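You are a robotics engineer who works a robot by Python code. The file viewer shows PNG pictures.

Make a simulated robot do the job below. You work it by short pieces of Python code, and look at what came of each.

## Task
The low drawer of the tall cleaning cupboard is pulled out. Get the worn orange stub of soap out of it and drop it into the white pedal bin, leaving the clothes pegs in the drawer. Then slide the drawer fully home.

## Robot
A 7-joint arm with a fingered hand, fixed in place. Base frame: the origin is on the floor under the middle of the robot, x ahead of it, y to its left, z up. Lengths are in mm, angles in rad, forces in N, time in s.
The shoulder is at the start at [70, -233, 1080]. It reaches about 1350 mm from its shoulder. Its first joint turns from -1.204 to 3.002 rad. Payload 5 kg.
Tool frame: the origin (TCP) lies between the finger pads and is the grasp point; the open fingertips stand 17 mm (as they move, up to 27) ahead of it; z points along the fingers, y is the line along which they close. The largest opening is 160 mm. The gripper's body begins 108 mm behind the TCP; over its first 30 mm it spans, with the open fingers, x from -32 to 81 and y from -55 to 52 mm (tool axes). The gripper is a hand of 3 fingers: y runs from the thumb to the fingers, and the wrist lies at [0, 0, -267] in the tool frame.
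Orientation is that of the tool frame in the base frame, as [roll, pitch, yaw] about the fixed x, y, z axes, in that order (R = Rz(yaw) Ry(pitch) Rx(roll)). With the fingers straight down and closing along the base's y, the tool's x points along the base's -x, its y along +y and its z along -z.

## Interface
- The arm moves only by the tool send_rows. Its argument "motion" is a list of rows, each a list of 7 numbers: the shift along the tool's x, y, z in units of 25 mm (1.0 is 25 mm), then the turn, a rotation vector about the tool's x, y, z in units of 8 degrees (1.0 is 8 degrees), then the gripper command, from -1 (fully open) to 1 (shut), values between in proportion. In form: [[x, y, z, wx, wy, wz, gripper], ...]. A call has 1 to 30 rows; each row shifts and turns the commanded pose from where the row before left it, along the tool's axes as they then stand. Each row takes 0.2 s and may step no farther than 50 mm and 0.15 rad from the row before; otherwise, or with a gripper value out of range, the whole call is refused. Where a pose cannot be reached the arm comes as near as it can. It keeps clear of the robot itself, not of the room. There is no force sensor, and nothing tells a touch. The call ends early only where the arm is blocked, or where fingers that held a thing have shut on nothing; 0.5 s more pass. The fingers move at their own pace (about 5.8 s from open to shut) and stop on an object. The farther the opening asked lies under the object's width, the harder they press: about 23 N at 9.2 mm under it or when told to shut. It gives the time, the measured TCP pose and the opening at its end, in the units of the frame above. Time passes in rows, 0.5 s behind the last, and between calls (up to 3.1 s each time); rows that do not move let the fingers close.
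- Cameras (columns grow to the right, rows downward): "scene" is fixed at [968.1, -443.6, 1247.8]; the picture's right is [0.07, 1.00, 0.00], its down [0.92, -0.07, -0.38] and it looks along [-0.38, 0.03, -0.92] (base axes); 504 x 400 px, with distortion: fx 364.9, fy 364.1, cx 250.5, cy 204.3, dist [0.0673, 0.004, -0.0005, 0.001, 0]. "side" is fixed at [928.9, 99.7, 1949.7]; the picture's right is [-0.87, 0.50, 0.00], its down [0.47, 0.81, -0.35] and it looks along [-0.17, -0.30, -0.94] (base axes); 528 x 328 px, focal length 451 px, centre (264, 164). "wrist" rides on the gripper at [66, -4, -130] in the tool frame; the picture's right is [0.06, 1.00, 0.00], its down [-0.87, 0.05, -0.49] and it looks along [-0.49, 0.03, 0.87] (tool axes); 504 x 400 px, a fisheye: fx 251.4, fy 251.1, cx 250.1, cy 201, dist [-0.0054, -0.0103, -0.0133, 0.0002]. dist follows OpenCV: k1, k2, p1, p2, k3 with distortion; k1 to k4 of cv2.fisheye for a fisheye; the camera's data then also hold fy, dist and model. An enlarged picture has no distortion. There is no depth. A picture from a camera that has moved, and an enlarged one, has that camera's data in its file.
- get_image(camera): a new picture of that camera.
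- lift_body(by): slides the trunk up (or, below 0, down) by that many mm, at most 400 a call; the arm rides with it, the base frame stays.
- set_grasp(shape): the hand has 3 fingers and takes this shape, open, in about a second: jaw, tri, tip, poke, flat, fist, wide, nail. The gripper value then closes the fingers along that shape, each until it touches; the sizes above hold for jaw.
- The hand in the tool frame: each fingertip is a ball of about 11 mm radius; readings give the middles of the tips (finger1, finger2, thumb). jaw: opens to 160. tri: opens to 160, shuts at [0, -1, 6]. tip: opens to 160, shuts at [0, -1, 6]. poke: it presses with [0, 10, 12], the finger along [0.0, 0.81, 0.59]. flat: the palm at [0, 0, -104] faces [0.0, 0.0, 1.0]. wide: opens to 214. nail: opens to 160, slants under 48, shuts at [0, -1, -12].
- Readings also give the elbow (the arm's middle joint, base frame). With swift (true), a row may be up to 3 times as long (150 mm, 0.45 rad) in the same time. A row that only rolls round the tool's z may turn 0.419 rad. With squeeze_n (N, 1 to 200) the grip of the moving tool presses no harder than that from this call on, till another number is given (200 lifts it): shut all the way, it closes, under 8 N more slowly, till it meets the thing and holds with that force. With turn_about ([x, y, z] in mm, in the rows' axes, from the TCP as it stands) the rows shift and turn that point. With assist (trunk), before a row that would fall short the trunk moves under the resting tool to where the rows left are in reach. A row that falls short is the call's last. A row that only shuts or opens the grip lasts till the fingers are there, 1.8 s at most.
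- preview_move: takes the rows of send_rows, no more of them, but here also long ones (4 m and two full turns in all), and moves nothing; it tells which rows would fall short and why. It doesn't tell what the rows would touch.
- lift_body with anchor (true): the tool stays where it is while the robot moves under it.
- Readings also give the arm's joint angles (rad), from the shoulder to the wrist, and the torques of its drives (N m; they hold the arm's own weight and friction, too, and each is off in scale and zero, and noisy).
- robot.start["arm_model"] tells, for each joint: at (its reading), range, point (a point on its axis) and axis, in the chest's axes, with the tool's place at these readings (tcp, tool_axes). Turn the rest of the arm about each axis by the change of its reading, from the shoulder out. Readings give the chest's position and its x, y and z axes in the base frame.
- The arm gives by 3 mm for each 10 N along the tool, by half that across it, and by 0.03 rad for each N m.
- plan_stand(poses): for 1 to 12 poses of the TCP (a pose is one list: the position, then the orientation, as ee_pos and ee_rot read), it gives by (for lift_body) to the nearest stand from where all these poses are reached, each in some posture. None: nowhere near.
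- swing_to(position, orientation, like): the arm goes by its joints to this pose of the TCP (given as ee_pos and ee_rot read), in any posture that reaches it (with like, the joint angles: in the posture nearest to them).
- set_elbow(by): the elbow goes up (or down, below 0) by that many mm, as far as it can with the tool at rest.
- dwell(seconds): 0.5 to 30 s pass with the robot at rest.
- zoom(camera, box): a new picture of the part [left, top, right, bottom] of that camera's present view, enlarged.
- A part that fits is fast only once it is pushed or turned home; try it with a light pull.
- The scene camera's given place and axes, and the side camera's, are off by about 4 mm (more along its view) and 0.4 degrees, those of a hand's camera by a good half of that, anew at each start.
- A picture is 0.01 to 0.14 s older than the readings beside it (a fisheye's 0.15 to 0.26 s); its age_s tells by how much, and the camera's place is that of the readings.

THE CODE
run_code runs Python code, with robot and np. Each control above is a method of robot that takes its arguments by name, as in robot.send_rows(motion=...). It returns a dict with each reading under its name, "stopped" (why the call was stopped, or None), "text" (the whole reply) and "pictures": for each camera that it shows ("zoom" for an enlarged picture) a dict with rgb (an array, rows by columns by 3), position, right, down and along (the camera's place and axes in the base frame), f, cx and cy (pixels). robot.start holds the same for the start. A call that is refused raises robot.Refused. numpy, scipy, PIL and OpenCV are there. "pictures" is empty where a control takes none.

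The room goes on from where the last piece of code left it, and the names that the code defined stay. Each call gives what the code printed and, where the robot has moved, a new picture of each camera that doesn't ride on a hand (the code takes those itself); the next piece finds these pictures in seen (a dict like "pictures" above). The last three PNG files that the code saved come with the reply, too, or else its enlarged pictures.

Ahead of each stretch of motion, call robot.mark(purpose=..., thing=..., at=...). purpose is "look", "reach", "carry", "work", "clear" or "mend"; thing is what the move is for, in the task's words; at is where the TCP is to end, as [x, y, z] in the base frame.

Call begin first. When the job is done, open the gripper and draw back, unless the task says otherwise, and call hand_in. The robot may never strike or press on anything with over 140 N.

Request:
begin()

```text
The code runs in /workdir/runs/start0.
clock: 0.0
ee_pos: [341.0, -479.4, 616.9]
ee_rot: [3.141, 0.0, -3.141]
width: 159.7
shape: jaw
fingertips: [[15.0, 89.9, 7.9], [-15.2, 90.5, 6.7], [-0.5, -91.9, 5.0]]
joint angles: [0.042, 1.689, -0.466, 2.512, -1.22, -0.267, 0.864]
joint torques: [8.68, 40.21, 12.97, 6.29, -0.19, -0.11, -0.31]
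elbow: [100.2, -794.3, 1132.1]
trunk travel left (down, up): [-470.0, 470.0]
chest position: [1.0, -5.5, 1078.6]
chest axes: [[1.0, -0.0004, -0.0016], [0.0004, 1.0, 0.0058], [0.0016, -0.0058, 1.0]]
at 0 s; pictures: scene, side
```

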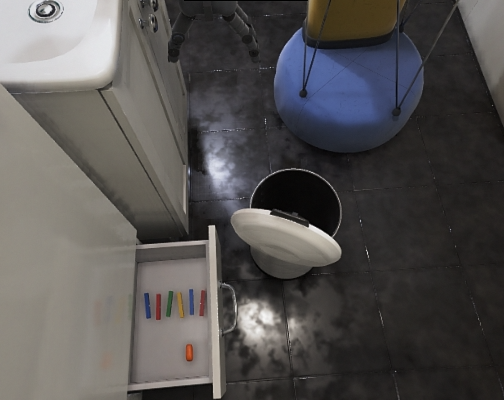

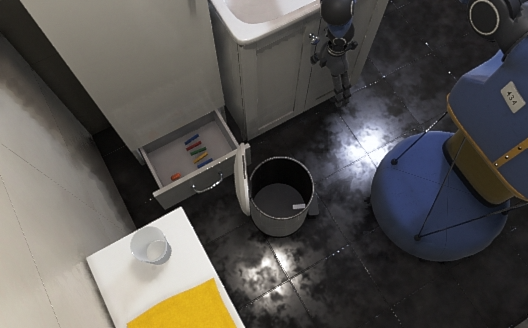

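```python
from PIL import Image
import json
print({k:v for k,v in robot.start.items() if k not in('pictures','text')})
for k,p in robot.start['pictures'].items():
    print(k,{a:b for a,b in p.items() if a!='rgb'})
z1=robot.zoom(camera='scene',box=[110,215,270,400])
z2=robot.zoom(camera='side',box=[130,95,270,215])
w=robot.get_image(camera='wrist')
for z in (z1,z2,w):
    for k,p in z['pictures'].items():
        print(k,p['rgb'].shape,{a:b for a,b in p.items() if a!='rgb'})
Image.fromarray(z1['pictures']['zoom']['rgb']).save('a.png')
Image.fromarray(z2['pictures']['zoom']['rgb']).save('b.png')
Image.fromarray(w['pictures']['wrist']['rgb']).save('c.png')
```

```text
{'stopped': None, 'clock': 0.0, 'ee_pos': [341.0, -479.4, 616.9], 'ee_rot': [3.141, 0.0, -3.141], 'width': 159.7, 'shape': 'jaw', 'fingertips': [[15.0, 89.9, 7.9], [-15.2, 90.5, 6.7], [-0.5, -91.9, 5.0]], 'joint angles': [0.042, 1.689, -0.466, 2.512, -1.22, -0.267, 0.864], 'joint torques': [8.68, 40.21, 12.97, 6.29, -0.19, -0.11, -0.31], 'elbow': [100.2, -794.3, 1132.1], 'trunk travel left (down, up)': [-470.0, 470.0], 'chest position': [1.0, -5.5, 1078.6], 'chest axes': [[1.0, -0.0004, -0.0016], [0.0004, 1.0, 0.0058], [0.0016, -0.0058, 1.0]], 'arm_model': {'at': [0.04224, 1.6893, -0.46513, 2.5117, -1.21911, -0.26669, 0.86446], 'range': [[-1.15192, 2.96706], [-0.40143, 2.56563], [-2.56563, 2.56563], [0.03491, 2.51327], [-1.46608, 1.46608], [-2.00713, 2.00713], [-3.00197, 3.00197]], 'point': [[68.3, -139.0, 1.5], [68.3, -227.0, 2.0], [67.4, -394.1, 22.8], [99.7, -786.3, 56.3], [357.1, -483.7, -97.1], [338.5, -468.6, -188.2], [338.7, -469.2, -243.2]], 'axis': [[0.0, -1.0, 0.0058], [-0.999, -0.0002, -0.0438], [-0.0052, -0.9923, 0.1239], [0.4093, 0.1109, 0.9056], [0.7343, -0.6293, -0.2547], [0.6494, 0.7604, -0.0063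], [0.0029, -0.0107, -0.9999]], 'slides': [False, False, False, False, False, False, False], 'tcp': [339.3, -471.4, -455.0], 'tool_axes': [[-1.0, 0.0004, -0.0029], [0.0005, 0.9999, -0.0107], [0.0029, -0.0107, -0.9999]]}}
scene {'position': array([ 968.1, -443.6, 1247.8]), 'right': array([0.0708, 0.9975, 0.    ]), 'down': array([ 0.922 , -0.0655, -0.3815]), 'along': array([-0.3806,  0.027 , -0.9244]), 'f': 364.9, 'cx': 250.5, 'cy': 204.3, 'fy': 364.1, 'dist': array([ 0.0673,  0.004 , -0.0005,  0.001 ,  0.    ]), 'model': 'radial', 'age_s': 0.029}
wrist {'position': array([ 275.5, -482. ,  747.7]), 'right': array([-0.0629,  0.998 ,  0.0016]), 'down': array([0.8688, 0.054 , 0.4922]), 'along': array([ 0.4912,  0.0324, -0.8705]), 'f': 251.4, 'cx': 250.1, 'cy': 201.0, 'fy': 251.1, 'dist': array([-0.0054, -0.0103, -0.0133,  0.0002]), 'model': 'fisheye', 'age_s': 0.231}
side {'position': array([ 928.9,   99.7, 1949.7]), 'right': array([-0.8679,  0.4968,  0.    ]), 'down': array([ 0.4656,  0.8135, -0.3485]), 'along': array([-0.1731, -0.3025, -0.9373]), 'f': 450.6, 'cx': 264.0, 'cy': 164.0, 'age_s': 0.044}
zoom (396, 504, 3) {'position': array([ 968.1, -443.6, 1247.8]), 'right': array([0.0708, 0.9975, 0.    ]), 'down': array([ 0.922 , -0.0655, -0.3815]), 'along': array([-0.3806,  0.027 , -0.9244]), 'f': 793.4, 'cx': 382.0, 'cy': -23.2, 'age_s': 0.029}
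zoom (328, 528, 3) {'position': array([ 928.9,   99.7, 1949.7]), 'right': array([-0.8679,  0.4968,  0.    ]), 'down': array([ 0.4656,  0.8135, -0.3485]), 'along': array([-0.1731, -0.3025, -0.9373]), 'f': 1231.6, 'cx': 438.9, 'cy': 188.6, 'age_s': 0.044}
wrist (400, 504, 3) {'position': array([ 275.5, -482. ,  747.7]), 'right': array([-0.0629,  0.998 ,  0.0016]), 'down': array([0.8688, 0.054 , 0.4922]), 'along': array([ 0.4912,  0.0324, -0.8705]), 'f': 251.4, 'cx': 250.1, 'cy': 201.0, 'fy': 251.1, 'dist': array([-0.0054, -0.0103, -0.0133,  0.0002]), 'model': 'fisheye', 'age_s': 0.231}
at 0 s; pictures: a.png, b.png, c.png
```

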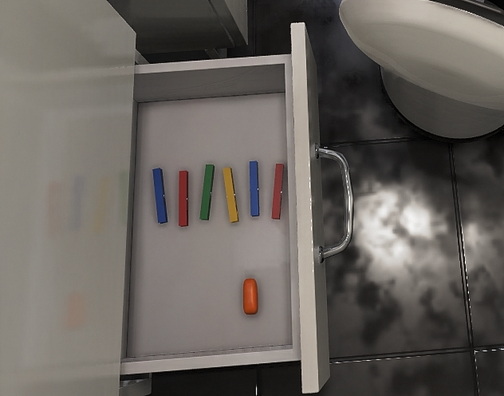

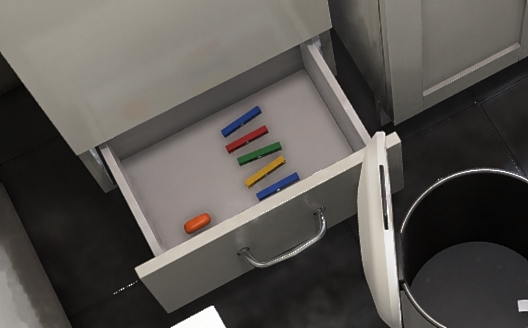

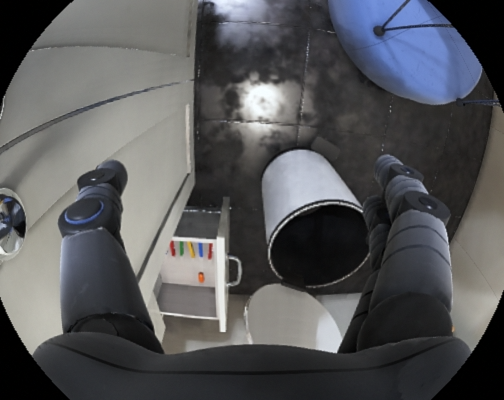

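```python
import cv2
from scipy.spatial.transform import Rotation as Rot
def ray(p,uv):
    u,v=uv
    fx=p['f']; fy=p.get('fy',fx)
    K=np.array([[fx,0,p['cx']],[0,fy,p['cy']],[0,0,1.]])
    if p.get('model')=='fisheye':
        x,y=cv2.fisheye.undistortPoints(np.array([[[u,v]]],float),K,np.array(p['dist'],float)).ravel()
    elif p.get('model')=='radial':
        x,y=cv2.undistortPoints(np.array([[[u,v]]],float),K,np.array(p['dist'],float)).ravel()
    else:
        x,y=(u-p['cx'])/fx,(v-p['cy'])/fy
    d=x*np.array(p['right'])+y*np.array(p['down'])+np.array(p['along'])
    return np.array(p['position'],float),d/np.linalg.norm(d)
def proj(p,X):
    X=np.atleast_2d(X).astype(float)-np.array(p['position'])
    Xc=np.stack([X@p['right'],X@p['down'],X@p['along']],1)
    fx=p['f']; fy=p.get('fy',fx)
    K=np.array([[fx,0,p['cx']],[0,fy,p['cy']],[0,0,1.]])
    if p.get('model')=='fisheye':
        return cv2.fisheye.projectPoints(Xc[None],np.zeros(3),np.zeros(3),K,np.array(p['dist'],float))[0].reshape(-1,2)
    D=np.array(p['dist'],float) if p.get('model')=='radial' else np.zeros(5)
    return cv2.projectPoints(Xc,np.zeros(3),np.zeros(3),K,D)[0].reshape(-1,2)
def tri(*obs):
    A=np.zeros((3,3));b=np.zeros(3);R=[ray(p,uv) for p,uv in obs]
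    for o,d in R:
        M=np.eye(3)-np.outer(d,d);A+=M;b+=M@o
    X=np.linalg.solve(A,b)
    return X.round(1),[round(float(np.linalg.norm(np.cross(X-o,d))),1) for o,d in R]
def onz(p,uv,z):
    o,d=ray(p,uv);return (o+d*(z-o[2])/d[2]).round(1)
def zoom(cam,box):
    return robot.zoom(camera=cam,box=box)['pictures']['zoom']
def save(p,name,s=2):
    im=Image.fromarray(p['rgb']); im.resize((im.width*s,im.height*s),Image.BICUBIC).save(name)
S0=robot.start['pictures']
Z1=z1['pictures']['zoom'];Z2=z2['pictures']['zoom'];W0=w['pictures']['wrist']
save(Z1,'a.png',3);save(Z2,'b.png',3);save(W0,'c.png',3)
print(tri((Z1,(250.5,296.5)),(Z2,(197.5,223))))
```

```text
(array([ 947.5, -607.7,  173.4]), [0.2, 0.2])
at 0 s; pictures: a.png, b.png, c.png
```

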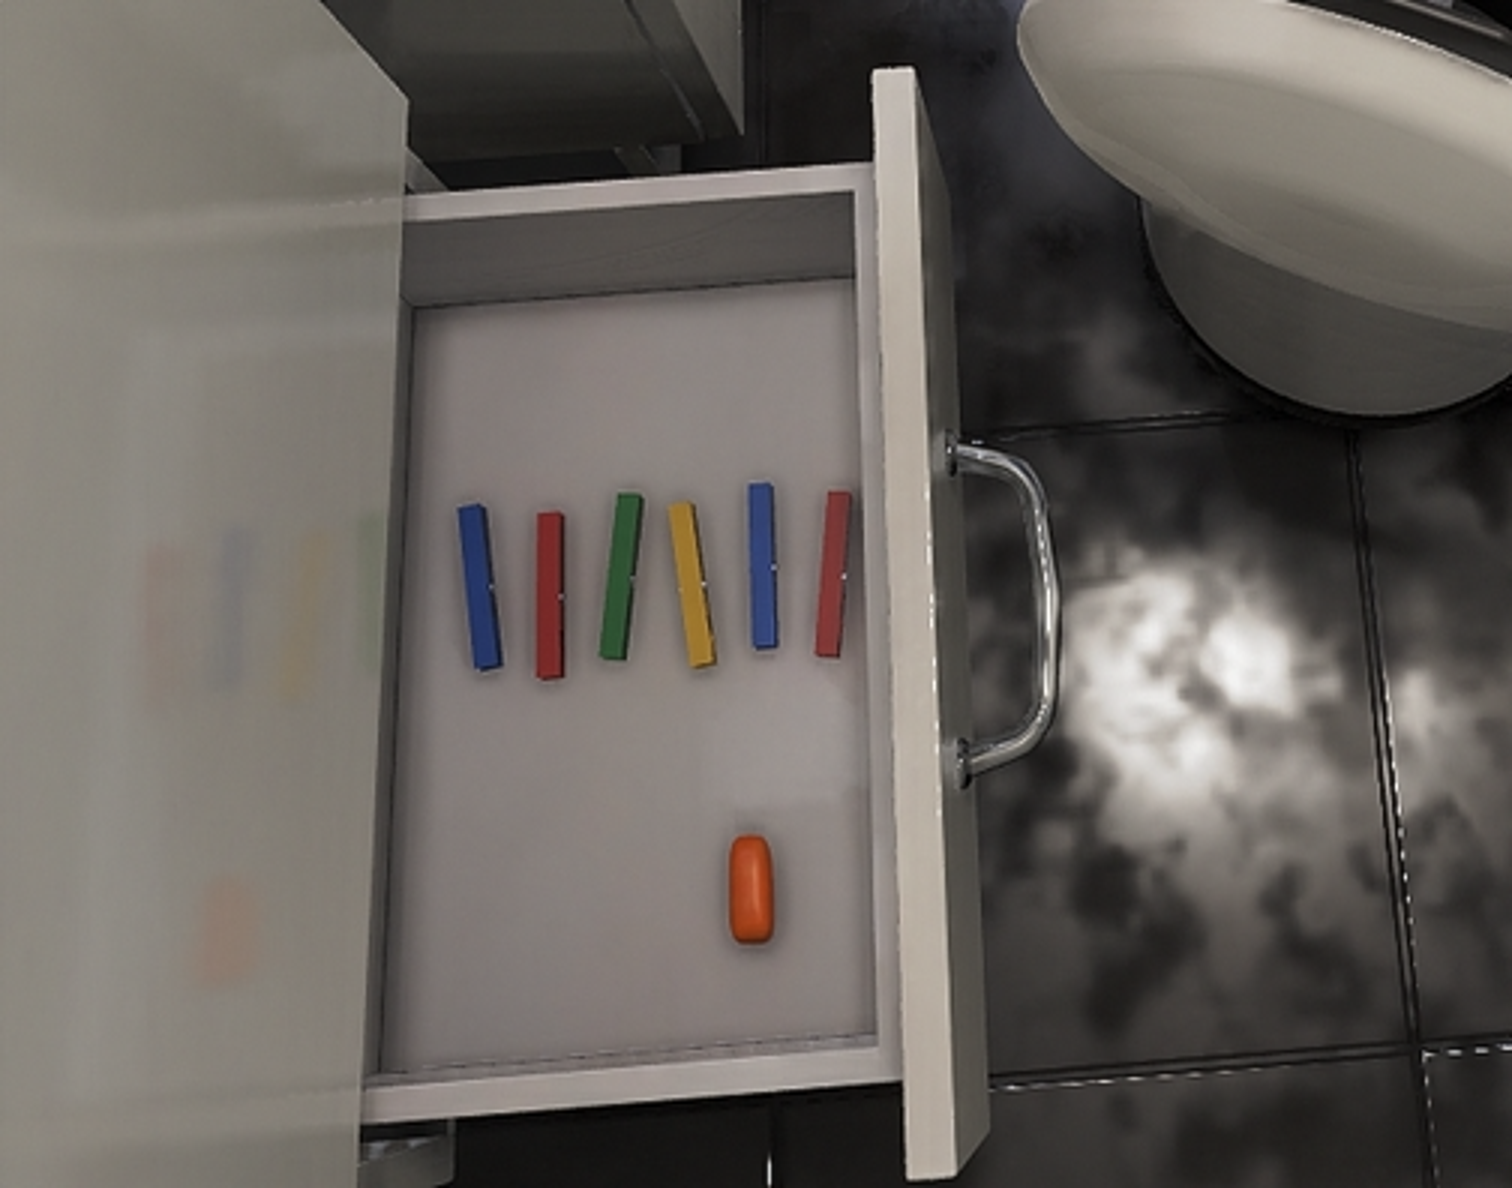

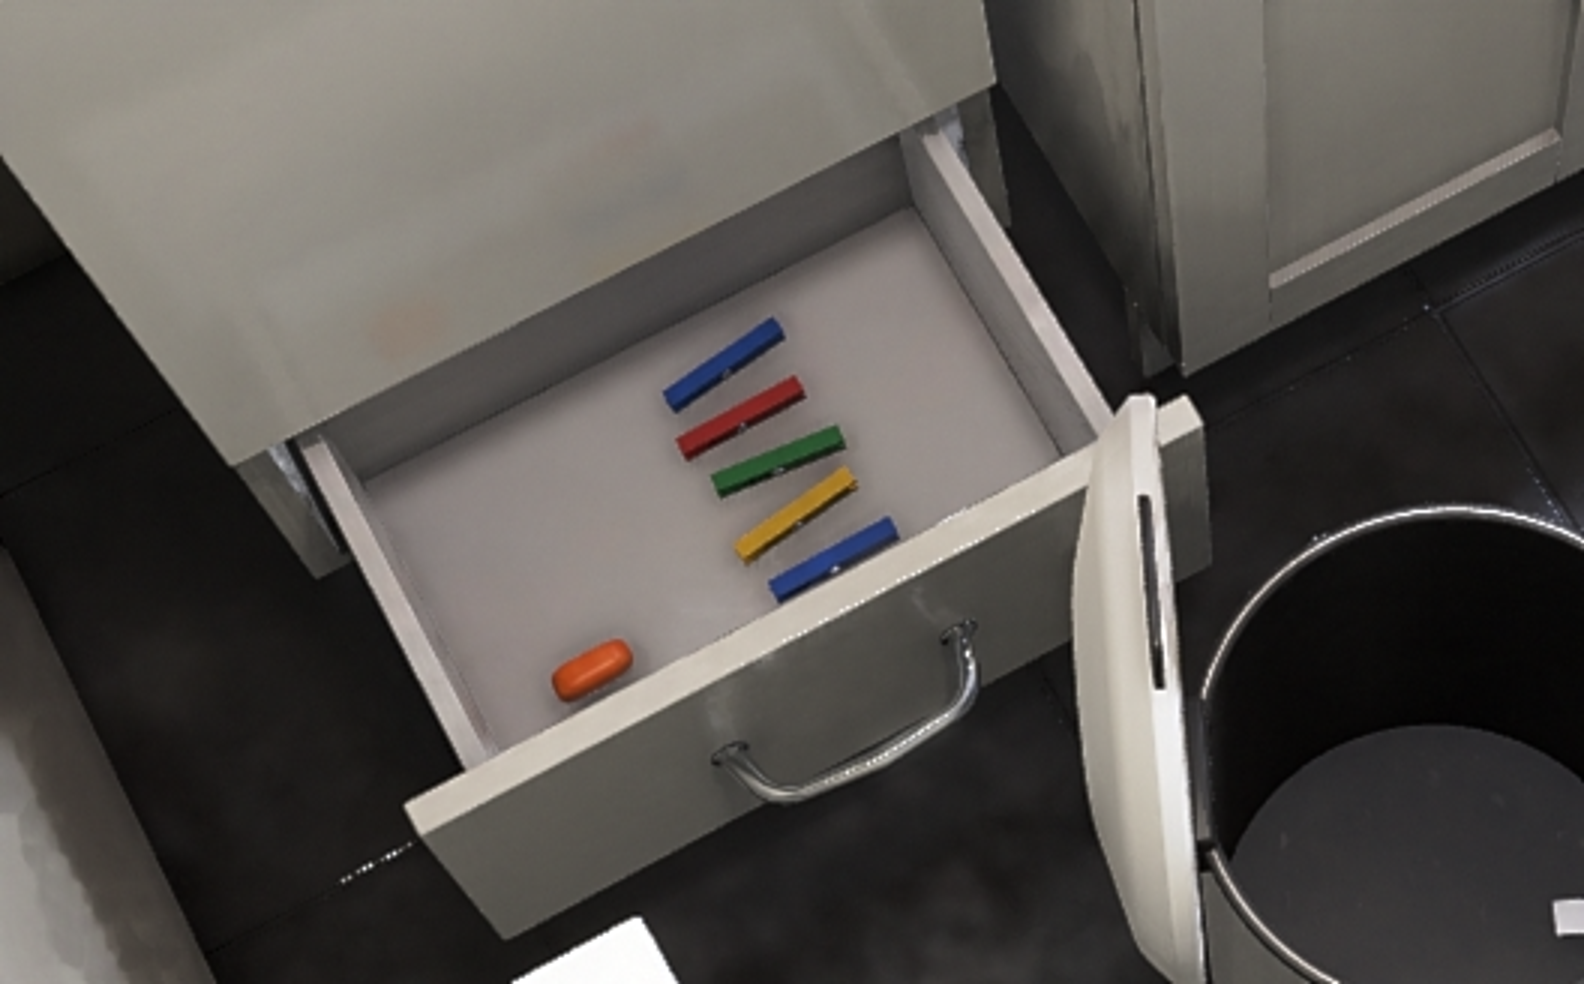

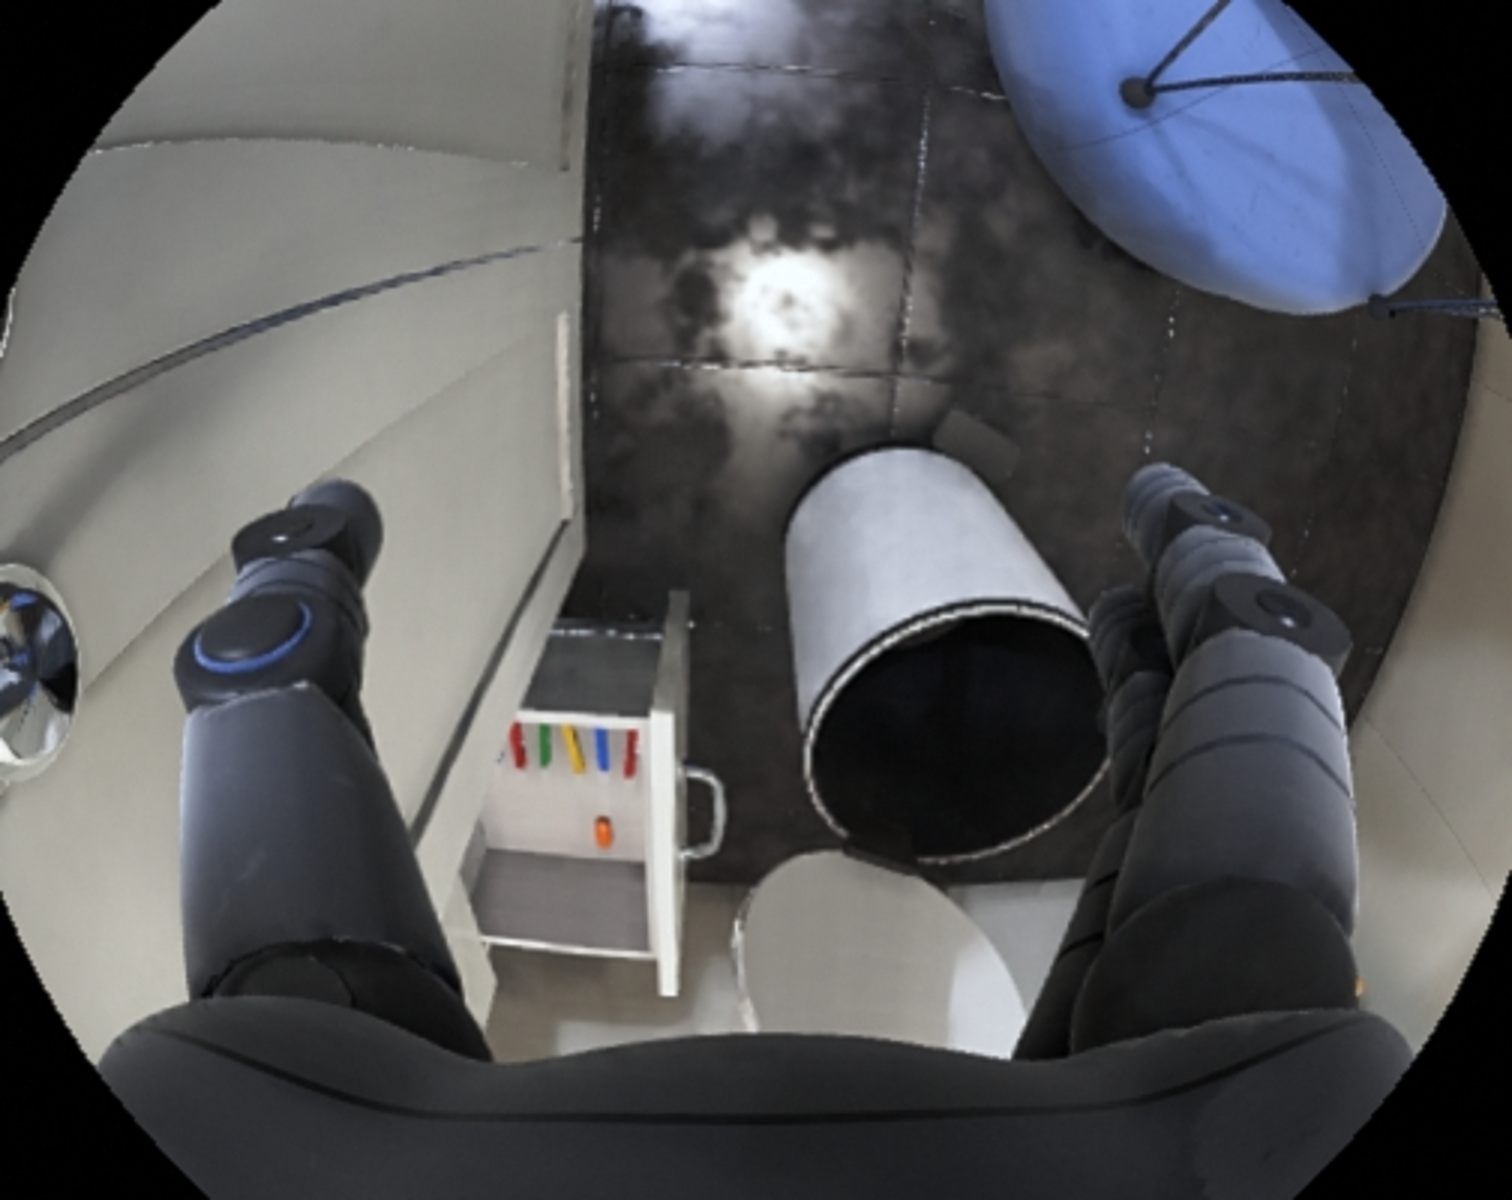

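```python
def q(u,v,s=3): return ((u+.5)/s-.5,(v+.5)/s-.5)
pts={
'soap':[(Z1,q(751,889)),(Z2,q(592,669)),(W0,q(603,831))],
'front top near in':[(Z1,q(873,70)),(W0,q(652,712))],
'front top near out':[(Z1,q(914,67)),(Z2,q(1201,425)),(W0,q(673,712))],
'front top far in':[(Z1,q(907,1179)),(Z2,q(404,805)),(W0,q(661,995))],
'front top far out':[(Z1,q(956,1176)),(Z2,q(422,837)),(W0,q(677,995))],
'front bot far out':[(Z1,q(989,1135)),(Z2,q(505,939))],
'floor back near':[(Z1,q(413,309)),(Z2,q(914,207))],
'floor back far':[(Z1,q(381,1072)),(Z2,q(364,484)),(W0,q(487,848))],
'handle near':[(Z1,q(951,453)),(Z2,q(958,633))],
'handle far':[(Z1,q(962,763)),(Z2,q(730,755))],
'handle mid':[(Z1,q(1051,605)),(Z2,q(870,764)),(W0,q(720,815))],
'door bot near':[(Z1,q(408,100)),(Z2,q(996,82))],
'peg blue1 far':[(Z1,q(486,668)),(Z2,q(669,398))],
'peg blue1 near':[(Z1,q(470,506)),(Z2,q(778,323))],
'peg blue2 far':[(Z1,q(764,647)),(Z2,q(773,590)),(W0,q(603,769))],
'peg yellow far':[(Z1,q(703,665)),(Z2,q(740,552)),(W0,q(580,771))],
}
for k,o in pts.items(): print(k,tri(*o), tri(*o[:2]))
Z3=zoom('scene',[215,150,365,290]);Z4=zoom('side',[210,130,340,250])
save(Z3,'a.png',2);save(Z4,'b.png',2);save(S0['side'],'c.png',3)
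```

```text
soap (array([ 946.6, -618.2,  133.2]), [3.7, 6.2, 2.8]) (array([ 947.4, -608.1,  174.9]), [0.7, 0.7])
front top near in (array([ 630.6, -535.3,  294.2]), [0.6, 0.6]) (array([ 630.6, -535.3,  294.2]), [0.6, 0.6])
front top near out (array([ 632.4, -521.1,  294.3]), [3.1, 6.2, 3.4]) (array([ 640.4, -516.3,  321.4]), [0.3, 0.3])
front top far in (array([1050.2, -537.6,  295.2]), [2.8, 5.5, 2.8]) (array([1048.5, -532.5,  322.3]), [1.7, 1.7])
front top far out (array([1050. , -519.9,  293.9]), [2.2, 5.3, 3.2]) (array([1048.5, -515.8,  319. ]), [1.2, 1.2])
front bot far out (array([1049.1, -515.6,  135.5]), [0.5, 0.5]) (array([1049.1, -515.6,  135.5]), [0.5, 0.5])
floor back near (array([ 683.3, -767. ,  153.6]), [0.2, 0.2]) (array([ 683.3, -767. ,  153.6]), [0.2, 0.2])
floor back far (array([1007.4, -775.9,  126.8]), [2.8, 4.4, 1.8]) (array([1006.1, -760.9,  167.9]), [0.5, 0.5])
handle near (array([ 782.1, -513.7,  229.1]), [0.4, 0.4]) (array([ 782.1, -513.7,  229.1]), [0.4, 0.4])
handle far (array([ 907.4, -514.3,  225.9]), [1.1, 1.1]) (array([ 907.4, -514.3,  225.9]), [1.1, 1.1])
handle mid (array([ 845.4, -480.1,  193.5]), [4.7, 7.8, 3.6]) (array([ 849.6, -474.4,  232.6]), [2.0, 2.0])
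door bot near (array([ 641.4, -721.9,  329. ]), [1.2, 1.2]) (array([ 641.4, -721.9,  329. ]), [1.2, 1.2])
peg blue1 far (array([ 849. , -722. ,  175.5]), [1.0, 1.0]) (array([ 849. , -722. ,  175.5]), [1.0, 1.0])
peg blue1 near (array([ 780.2, -730.5,  178.6]), [0.6, 0.6]) (array([ 780.2, -730.5,  178.6]), [0.6, 0.6])
peg blue2 far (array([ 845.4, -611.6,  132. ]), [3.5, 5.7, 2.5]) (array([ 848.9, -602.6,  169.5]), [0.0, 0.0])
peg yellow far (array([ 851.1, -638.8,  132.2]), [3.3, 5.9, 2.9]) (array([ 854.5, -628.9,  171.1]), [0.3, 0.3])
at 0 s; pictures: a.png, b.png, c.png
```

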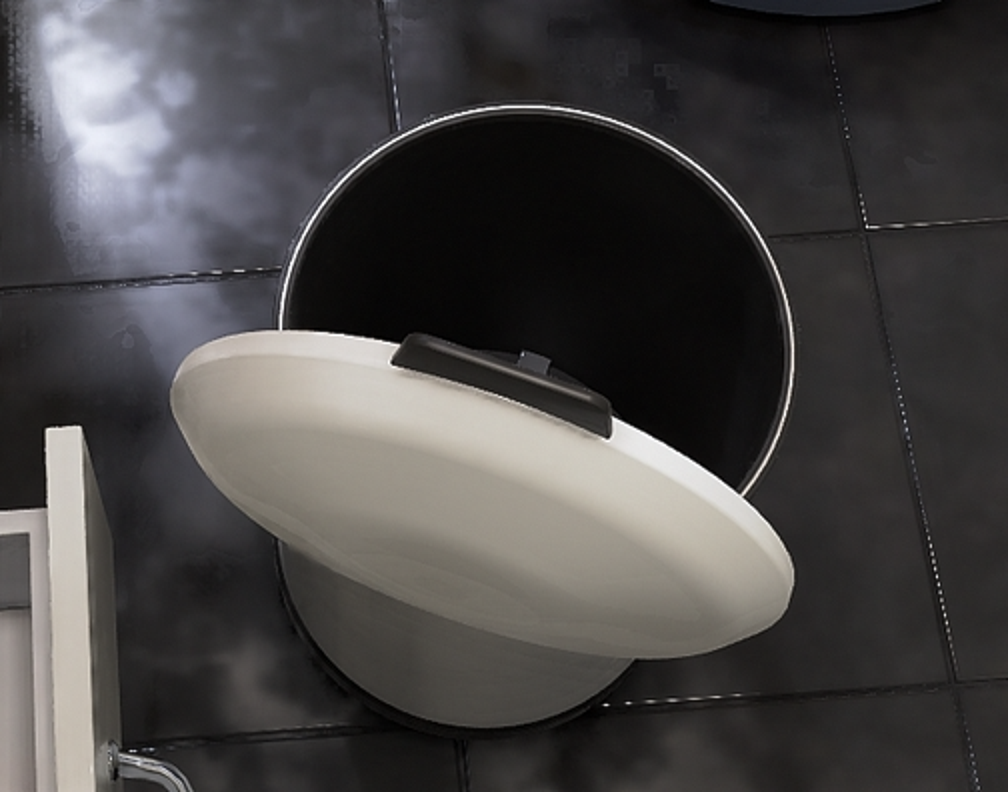

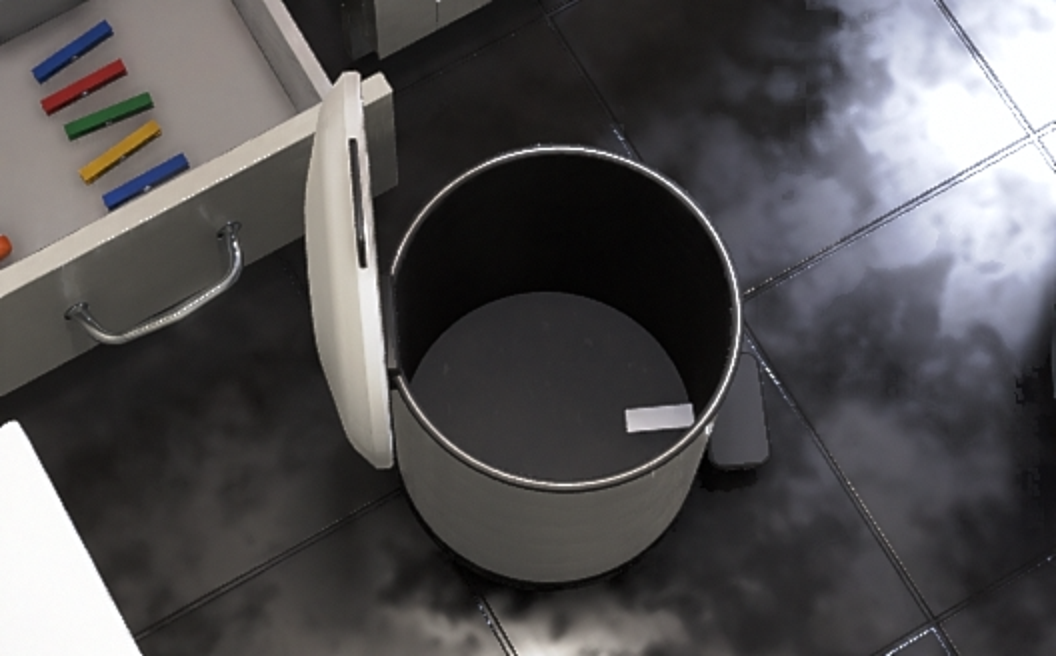

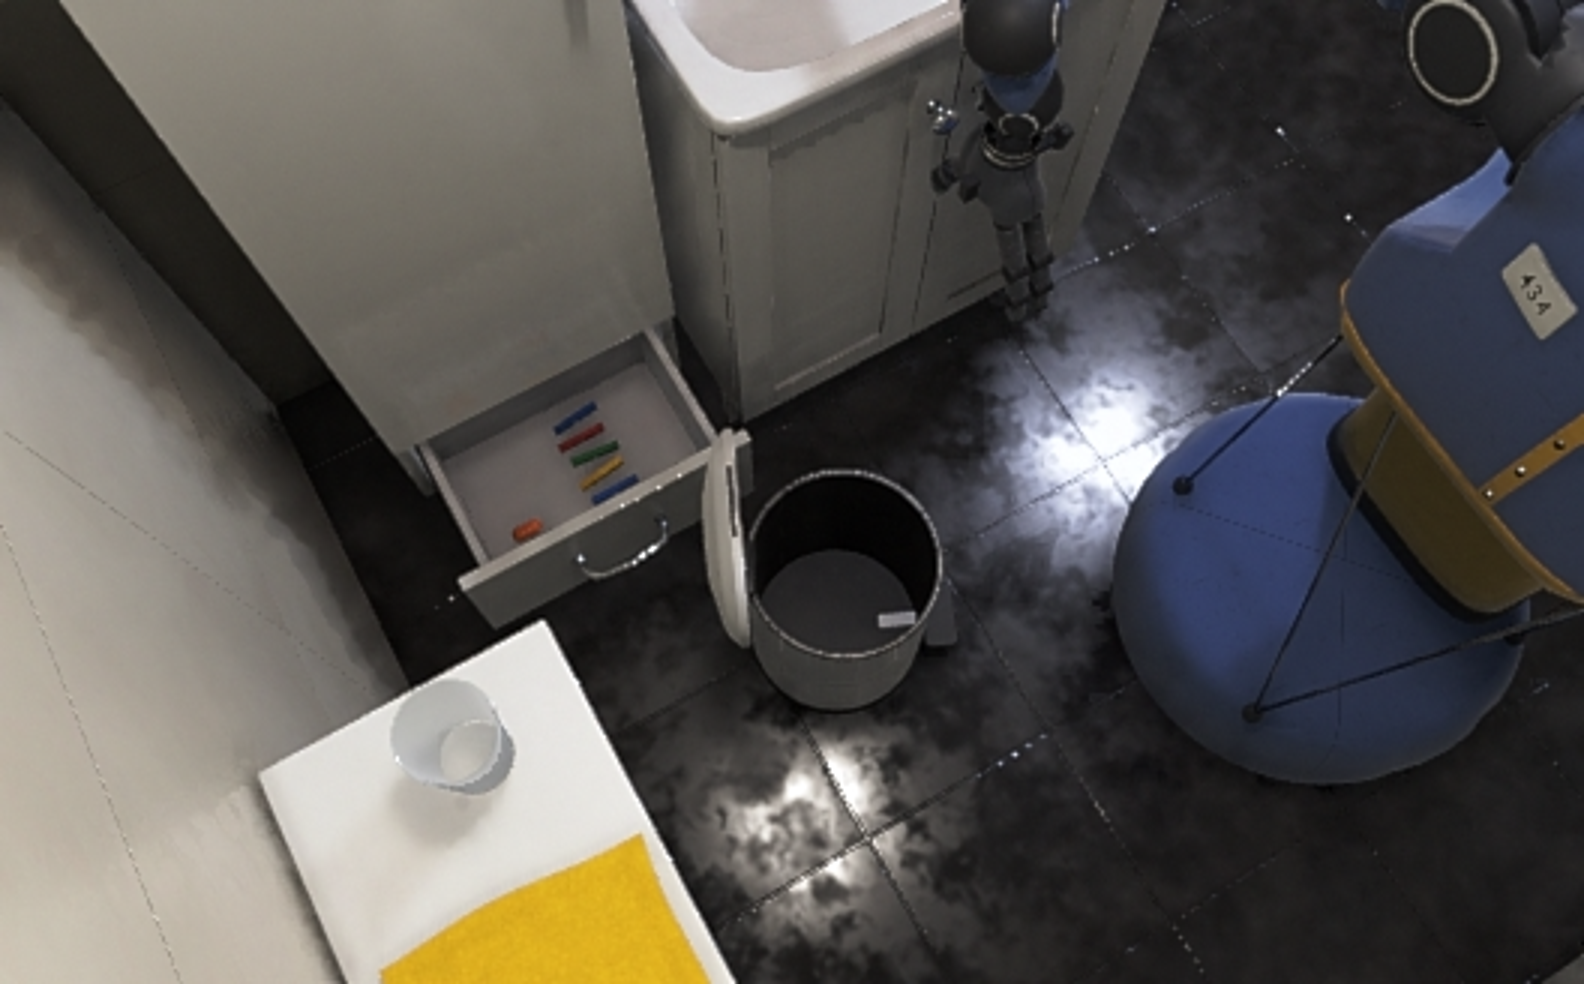

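```python
for n,p,uv in [('Z4',Z4,q(1030,133,2)),('side',S0['side'],q(866,838)),('side',S0['side'],q(1046,735)),('side',S0['side'],q(1152,232)),('Z3',Z3,q(864,229,2)),('Z3',Z3,q(955,683,2)),('Z1',Z1,q(1417,1047)),('W',W0,q(897,375)),('W',W0,q(1152,412)),('W',W0,q(928,83))]:
    print(n,onz(p,uv,0))
def ortho(p,z,x0,x1,y0,y1,res):
    xs=np.arange(x0,x1,res);ys=np.arange(y0,y1,res)
    X,Y=np.meshgrid(xs,ys,indexing='ij')
    uv=proj(p,np.stack([X.ravel(),Y.ravel(),np.full(X.size,z)],1)).astype(np.float32).reshape(len(xs),len(ys),2)
    return cv2.remap(p['rgb'],uv[...,0],uv[...,1],cv2.INTER_CUBIC)
def gam(a,g=0.55): return (255*(a/255.)**g).astype(np.uint8)
for p,n in ((S0['scene'],'a'),(S0['side'],'b'),(W0,'c')):
    Image.fromarray(gam(ortho(p,0,0,1300,-800,400,1.))).save(n+'.png')
```

```text
Z4 [ 129.8 -334.     0. ]
side [736.7 -29.6   0. ]
side [437.1 -24.9   0. ]
side [-177.  -634.5    0. ]
Z3 [425.5 -18.2   0. ]
Z3 [729.9 -17.    0. ]
Z1 [1035.5 -319.8    0. ]
W [ 422.6 -324.     0. ]
W [423.7 -23.4   0. ]
W [ 117.8 -322.2    0. ]
at 0 s; pictures: a.png, b.png, c.png
```

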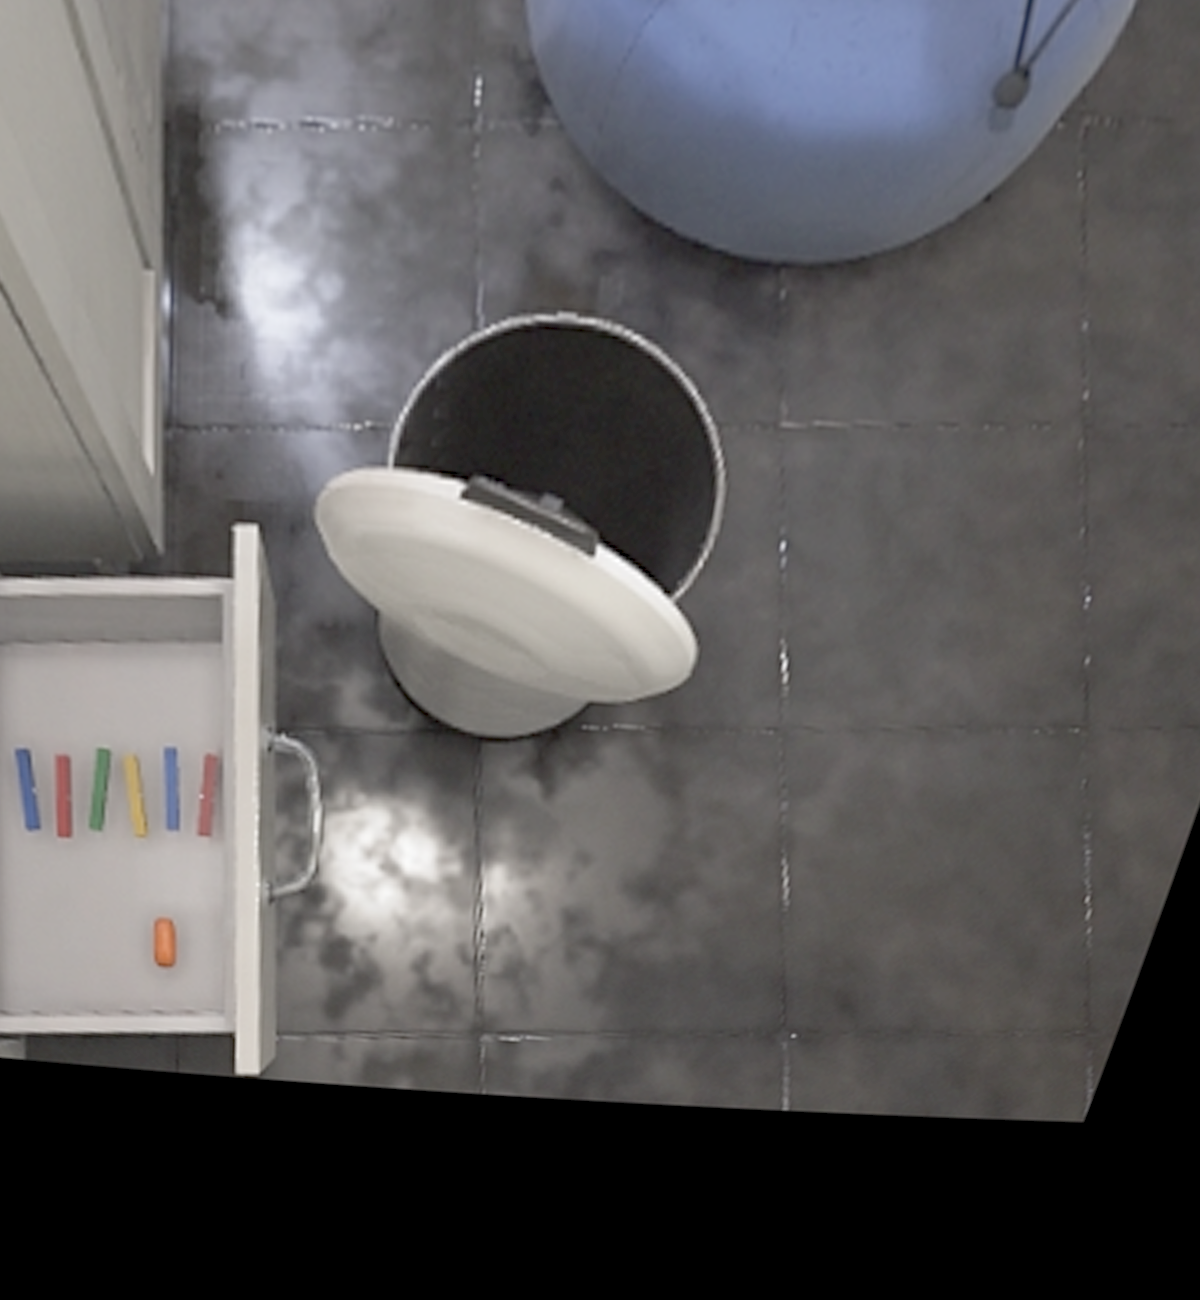

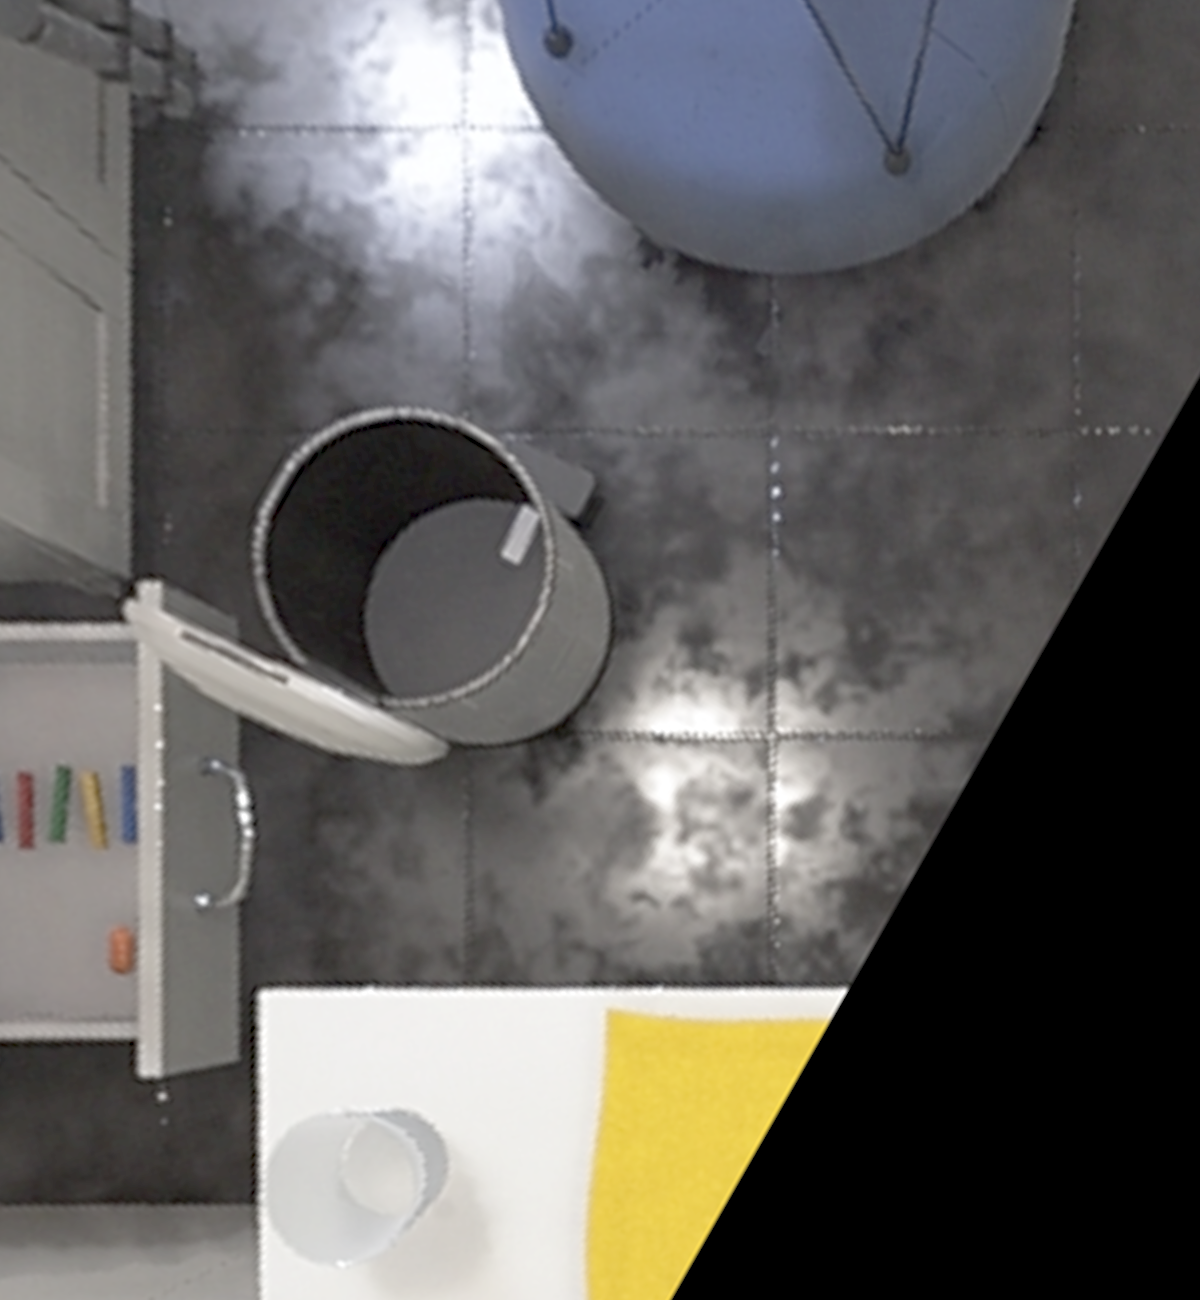

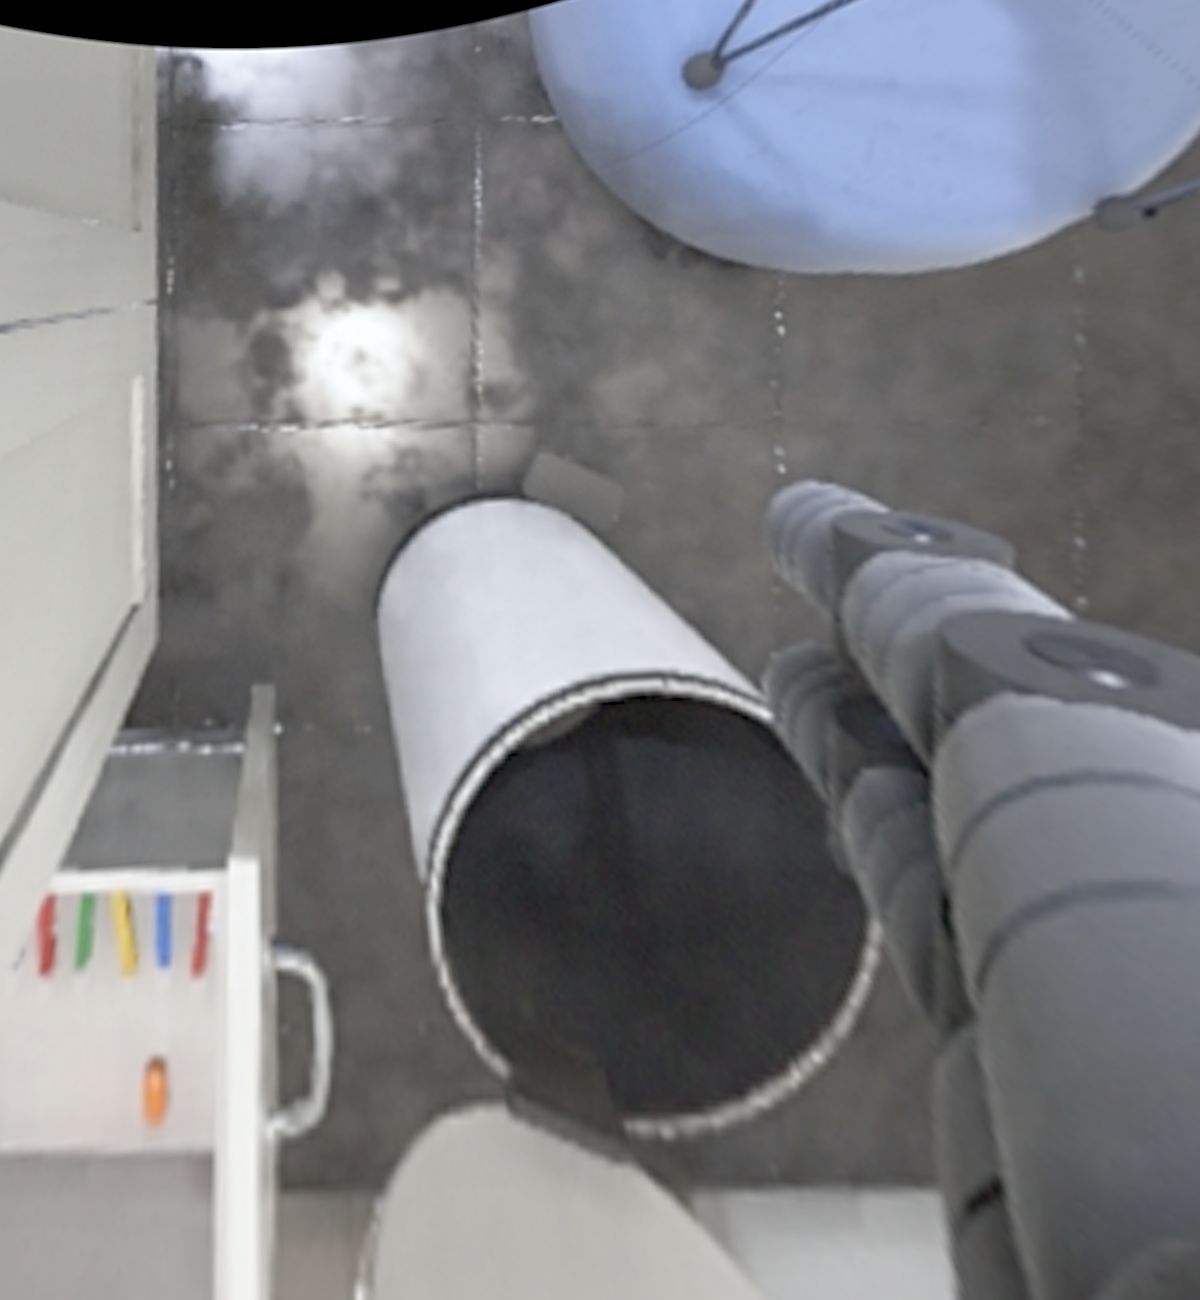

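```python
from scipy.optimize import least_squares
SC,SD=S0['scene'],S0['side']
for p in (SC,Z1,Z3): p['cam']='scene'
for p in (SD,Z2,Z4): p['cam']='side'
W0['cam']='wrist'
def fo(p,c,r): return (p,tuple(proj(p,[r,c-800,0])[0]))
floor={
'f00':[fo(SC,479,124),fo(SD,466,128),fo(W0,477,120)],
'f10':[fo(SC,480,426),fo(SD,467,432),fo(W0,477,424)],
'f11':[fo(SC,783,425),fo(SD,773,431),fo(W0,779,424)],
'f12':[fo(SC,1085,425),fo(SD,1077,430),fo(W0,1080,425)],
'f21':[fo(SC,784,728),fo(SD,773,736)],
'f20':[fo(SC,481,730),fo(SD,469,736)],
'f02':[fo(SC,1083,121),fo(SD,1075,128)],
}
cams=['scene','side','wrist']
def corr(p,c):
    i=cams.index(p['cam']);d=c[6*i:6*i+6]
    B=np.stack([p['right'],p['down'],p['along']],1)
    B2=B@Rot.from_rotvec(d[3:]).as_matrix()
    r=dict(p);r['position']=np.array(p['position'])+B@d[:3];r['right'],r['down'],r['along']=B2.T
    return r
def bundle(pts,floor):
    names=list(pts)+list(floor);allp={**pts,**floor}
    X0=np.concatenate([tri(*allp[n])[0] for n in names])
    sig=np.array([3,3,5,.005,.005,.005]*2+[1.5,1.5,2.5,.004,.004,.004])
    def res(v):
        c=v[:18];X=v[18:].reshape(-1,3);r=[c/sig]
        for n,x in zip(names,X):
            for p,uv in allp[n]:
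                r.append((proj(corr(p,c),x)[0]-uv)/(0.5 if p['f']<500 else 0.8))
            if n in floor: r.append([x[2]/0.5])
        return np.concatenate(r)
    s=least_squares(res,np.r_[np.zeros(18),X0],x_scale=np.r_[sig,np.ones(len(X0))*3],loss='soft_l1')
    return s.x[:18],dict(zip(names,s.x[18:].reshape(-1,3).round(1))),s.cost
C,XP,cost=bundle(pts,floor)
print(C.round(4),cost)
for k,v in XP.items(): print(k,v)
cSC,cSD,cW0=corr(SC,C),corr(SD,C),corr(W0,C)
def fo2(p,c,r): return (corr(p,C),fo(p,c,r)[1])
print('rim centre',tri(fo2(SC,556,481),fo2(SD,404,558),fo2(W0,657,907)))
print('lid tab ends',tri(fo2(SC,470,484),fo2(SD,182,636)),tri(fo2(SC,597,540),fo2(SD,288,681)))
print('lid left',tri(fo2(SC,318,505),fo2(SD,125,603)),'lid right',tri(fo2(SC,695,655),fo2(SD,447,750)))
print('basin corner',tri((cSC,(108,86)),(cSD,q(722,130))))
print('vanity bottom corner',tri((corr(Z1,C),q(743,133)),(corr(Z2,C),q(1185,375)),(cW0,q(583,555))))
for z in (600,700,800,850,900): print('table corner',onz(cSD,q(543,620),z))
print('door far bottom corner',onz(corr(Z2,C),q(232,465),300))
```

```text
[ 2.4570e-01  1.5339e+00  4.1686e+00  2.8000e-03  3.0000e-04  3.5000e-03
  2.2569e+00 -2.3200e-02 -1.9237e+00 -2.2000e-03  3.9000e-03  1.0000e-04
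 -3.3140e-01  2.0560e-01 -2.3200e-01 -4.0000e-04  2.2000e-03  1.7000e-03] 12.837101244788578
soap [ 942.1 -614.4  135.2]
front top near in [ 629.3 -534.3  296.2]
front top near out [ 629.3 -517.7  294.9]
front top far in [1045.7 -535.1  295.8]
front top far out [1045.9 -517.6  294.2]
front bot far out [1046.6 -518.5  101.7]
floor back near [ 670.8 -776.2  116.6]
floor back far [1002.2 -771.6  128.7]
handle near [ 773.8 -515.5  199.4]
handle far [ 901.5 -516.7  194.7]
handle mid [ 841.2 -476.6  194.8]
door bot near [ 629.6 -728.1  301. ]
peg blue1 far [ 840.6 -732.1  133.2]
peg blue1 near [ 770. -740.  139.]
peg blue2 far [ 841.3 -607.7  133.7]
peg yellow far [ 846.9 -634.9  134. ]
f00 [ 120.9 -321.2    0. ]
f10 [ 424.5 -321.1    0. ]
f11 [424.5 -17.6  -0. ]
f12 [425.1 285.2  -0. ]
f21 [727.9 -17.6   0. ]
f20 [ 728.1 -320.2    0. ]
f02 [121.  284.6  -0. ]
rim centre (array([ 616.5, -299.5,  346.2]), [1.1, 1.9, 1.0])
lid tab ends (array([ 722.6, -385.5,  614.4]), [0.6, 0.6]) (array([ 749.3, -318.1,  601.4]), [3.4, 3.4])
lid left (array([ 684.2, -468. ,  496.3]), [4.2, 4.2]) lid right (array([ 782.7, -235.6,  484.8]), [6.9, 6.9])
basin corner (array([ 585.5, -626.5,  813.1]), [3.7, 3.7])
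vanity bottom corner (array([ 590.8, -618.5,  110.4]), [0.4, 1.9, 1.9])
table corner [ 967.2 -336.   600. ]
table corner [ 964.3 -303.7  700. ]
table corner [ 961.3 -271.3  800. ]
table corner [ 959.8 -255.1  850. ]
table corner [ 958.4 -238.9  900. ]
door far bottom corner [1045.5 -729.2  300. ]
at 0 s; pictures: none, as the robot has not moved
```

```python
AM=robot.start['arm_model']
Q0=np.array(AM['at']);RNG=np.array(AM['range']);PT=np.array(AM['point']);AX=np.array(AM['axis']);AX/=np.linalg.norm(AX,axis=1)[:,None]
CP=np.array(robot.start['chest position']);CA=np.array(robot.start['chest axes']).T
def fk(qq,dz=0):
    R=np.eye(3);t=np.zeros(3);P=[]
    for i in range(7):
        P.append(R@PT[i]+t)
        Ri=Rot.from_rotvec(AX[i]*(qq[i]-Q0[i])).as_matrix()
        t=R@(PT[i]-Ri@PT[i])+t;R=R@Ri
    P.append(R@np.array(AM['tcp'])+t)
    P=np.array(P)@CA.T+CP+[0,0,dz]
    return P,CA@R@np.array(AM['tool_axes']).T
print(fk(Q0))
def RM(rpy): return Rot.from_euler('xyz',rpy).as_matrix()
def RPY(R): return Rot.from_matrix(R).as_euler('xyz').tolist()
def rows_from(p,R,poses,g):
    out=[]
    for i,(p2,R2) in enumerate(poses):
        d=R.T@(np.array(p2)-p)/25;wv=Rot.from_matrix(R.T@R2).as_rotvec()/np.radians(8)
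        out.append([float(v) for v in (*d,*wv,g[i] if np.ndim(g) else g)]);p,R=np.array(p2,float),R2
    return out
p0=np.array(robot.start['ee_pos']);R0=RM(robot.start['ee_rot'])
RD=np.diag([-1.,1,-1])
print(robot.plan_stand(poses=[[942,-614,135]+RPY(RD),[600,-295,400]+RPY(RD)]))
print(robot.preview_move(motion=rows_from(p0,R0,[([600,-520,617],RD),([900,-600,500],RD),([942,-614,135],RD)],0)))
print(robot.preview_move(motion=rows_from(p0,R0,[([600,-520,617],RD)],0)))
for z in (800,1000,1200,1400): print(onz(cSD,q(543,620),z),onz(cSD,q(260,775),z))
Z5=zoom('scene',[150,325,234,385]);Z6=zoom('side',[270,0,420,120]);Z7=zoom('scene',[0,0,280,200])
save(Z5,'a.png',2);save(Z6,'b.png',2);save(Z7,'c.png',2)
```

```text
(array([[  69.2468 , -144.53602, 1079.18452],
       [  69.2124 , -232.53892, 1079.17412],
       [  68.27884, -399.7592 , 1099.00638],
       [ 100.47556, -792.16642, 1130.17994],
       [ 357.75116, -488.77966,  978.12318],
       [ 339.01144, -473.14384,  887.14052],
       [ 339.1232 , -473.42492,  832.13672],
       [ 339.38344, -474.39672,  620.323  ]]), array([[-1.00000448e+00,  8.82840000e-04,  1.29588000e-03],
       [ 8.16820000e-04,  9.99961860e-01, -4.90174000e-03],
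       [-1.29768000e-03, -4.90138000e-03, -9.99966700e-01]]))
{'stopped': None, 'text': 'by: -400.0', 'by': -400.0, 'pictures': {}}
{'stopped': None, 'text': 'would fall short: row 3 (row 3: joint 3 at its end (1 is at the shoulder); short by 151.0 mm and 0.0 rad; the last pose is in reach with the trunk moved by -200.0 mm; with assist the robot looks for a place from which the rows are in reach)\nfingertips at the last pose, as now bent (base frame): [[927.0, -523.0, 130.0], [957.0, -523.0, 130.0], [942.0, -705.0, 132.0]]', 'would fall short': 'row 3 (row 3: joint 3 at its end (1 is at the shoulder); short by 151.0 mm and 0.0 rad; the last pose is in reach with the trunk moved by -200.0 mm; with assist the robot looks for a place from which the rows are in reach)', 'fingertips at the last pose, as now bent (base frame)': [[927.0, -523.0, 130.0], [957.0, -523.0, 130.0], [942.0, -705.0, 132.0]], 'pictures': {}}
{'stopped': None, 'text': 'every row is in reach\nfingertips at the last pose, as now bent (base frame): [[585.0, -428.0, 612.0], [615.0, -428.0, 612.0], [600.0, -610.0, 614.0]]', 'every row is in reach': '', 'fingertips at the last pose, as now bent (base frame)': [[585.0, -428.0, 612.0], [615.0, -428.0, 612.0], [600.0, -610.0, 614.0]], 'pictures': {}}
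[ 961.3 -271.3  800. ] [1227.4 -268.8  800. ]
[ 955.4 -206.6 1000. ] [1175.3 -204.5 1000. ]
[ 949.5 -141.8 1200. ] [1123.1 -140.2 1200. ]
[ 943.6  -77.1 1400. ] [1071.   -75.9 1400. ]
at 0 s; pictures: scene, side, a.png, b.png, c.png
```

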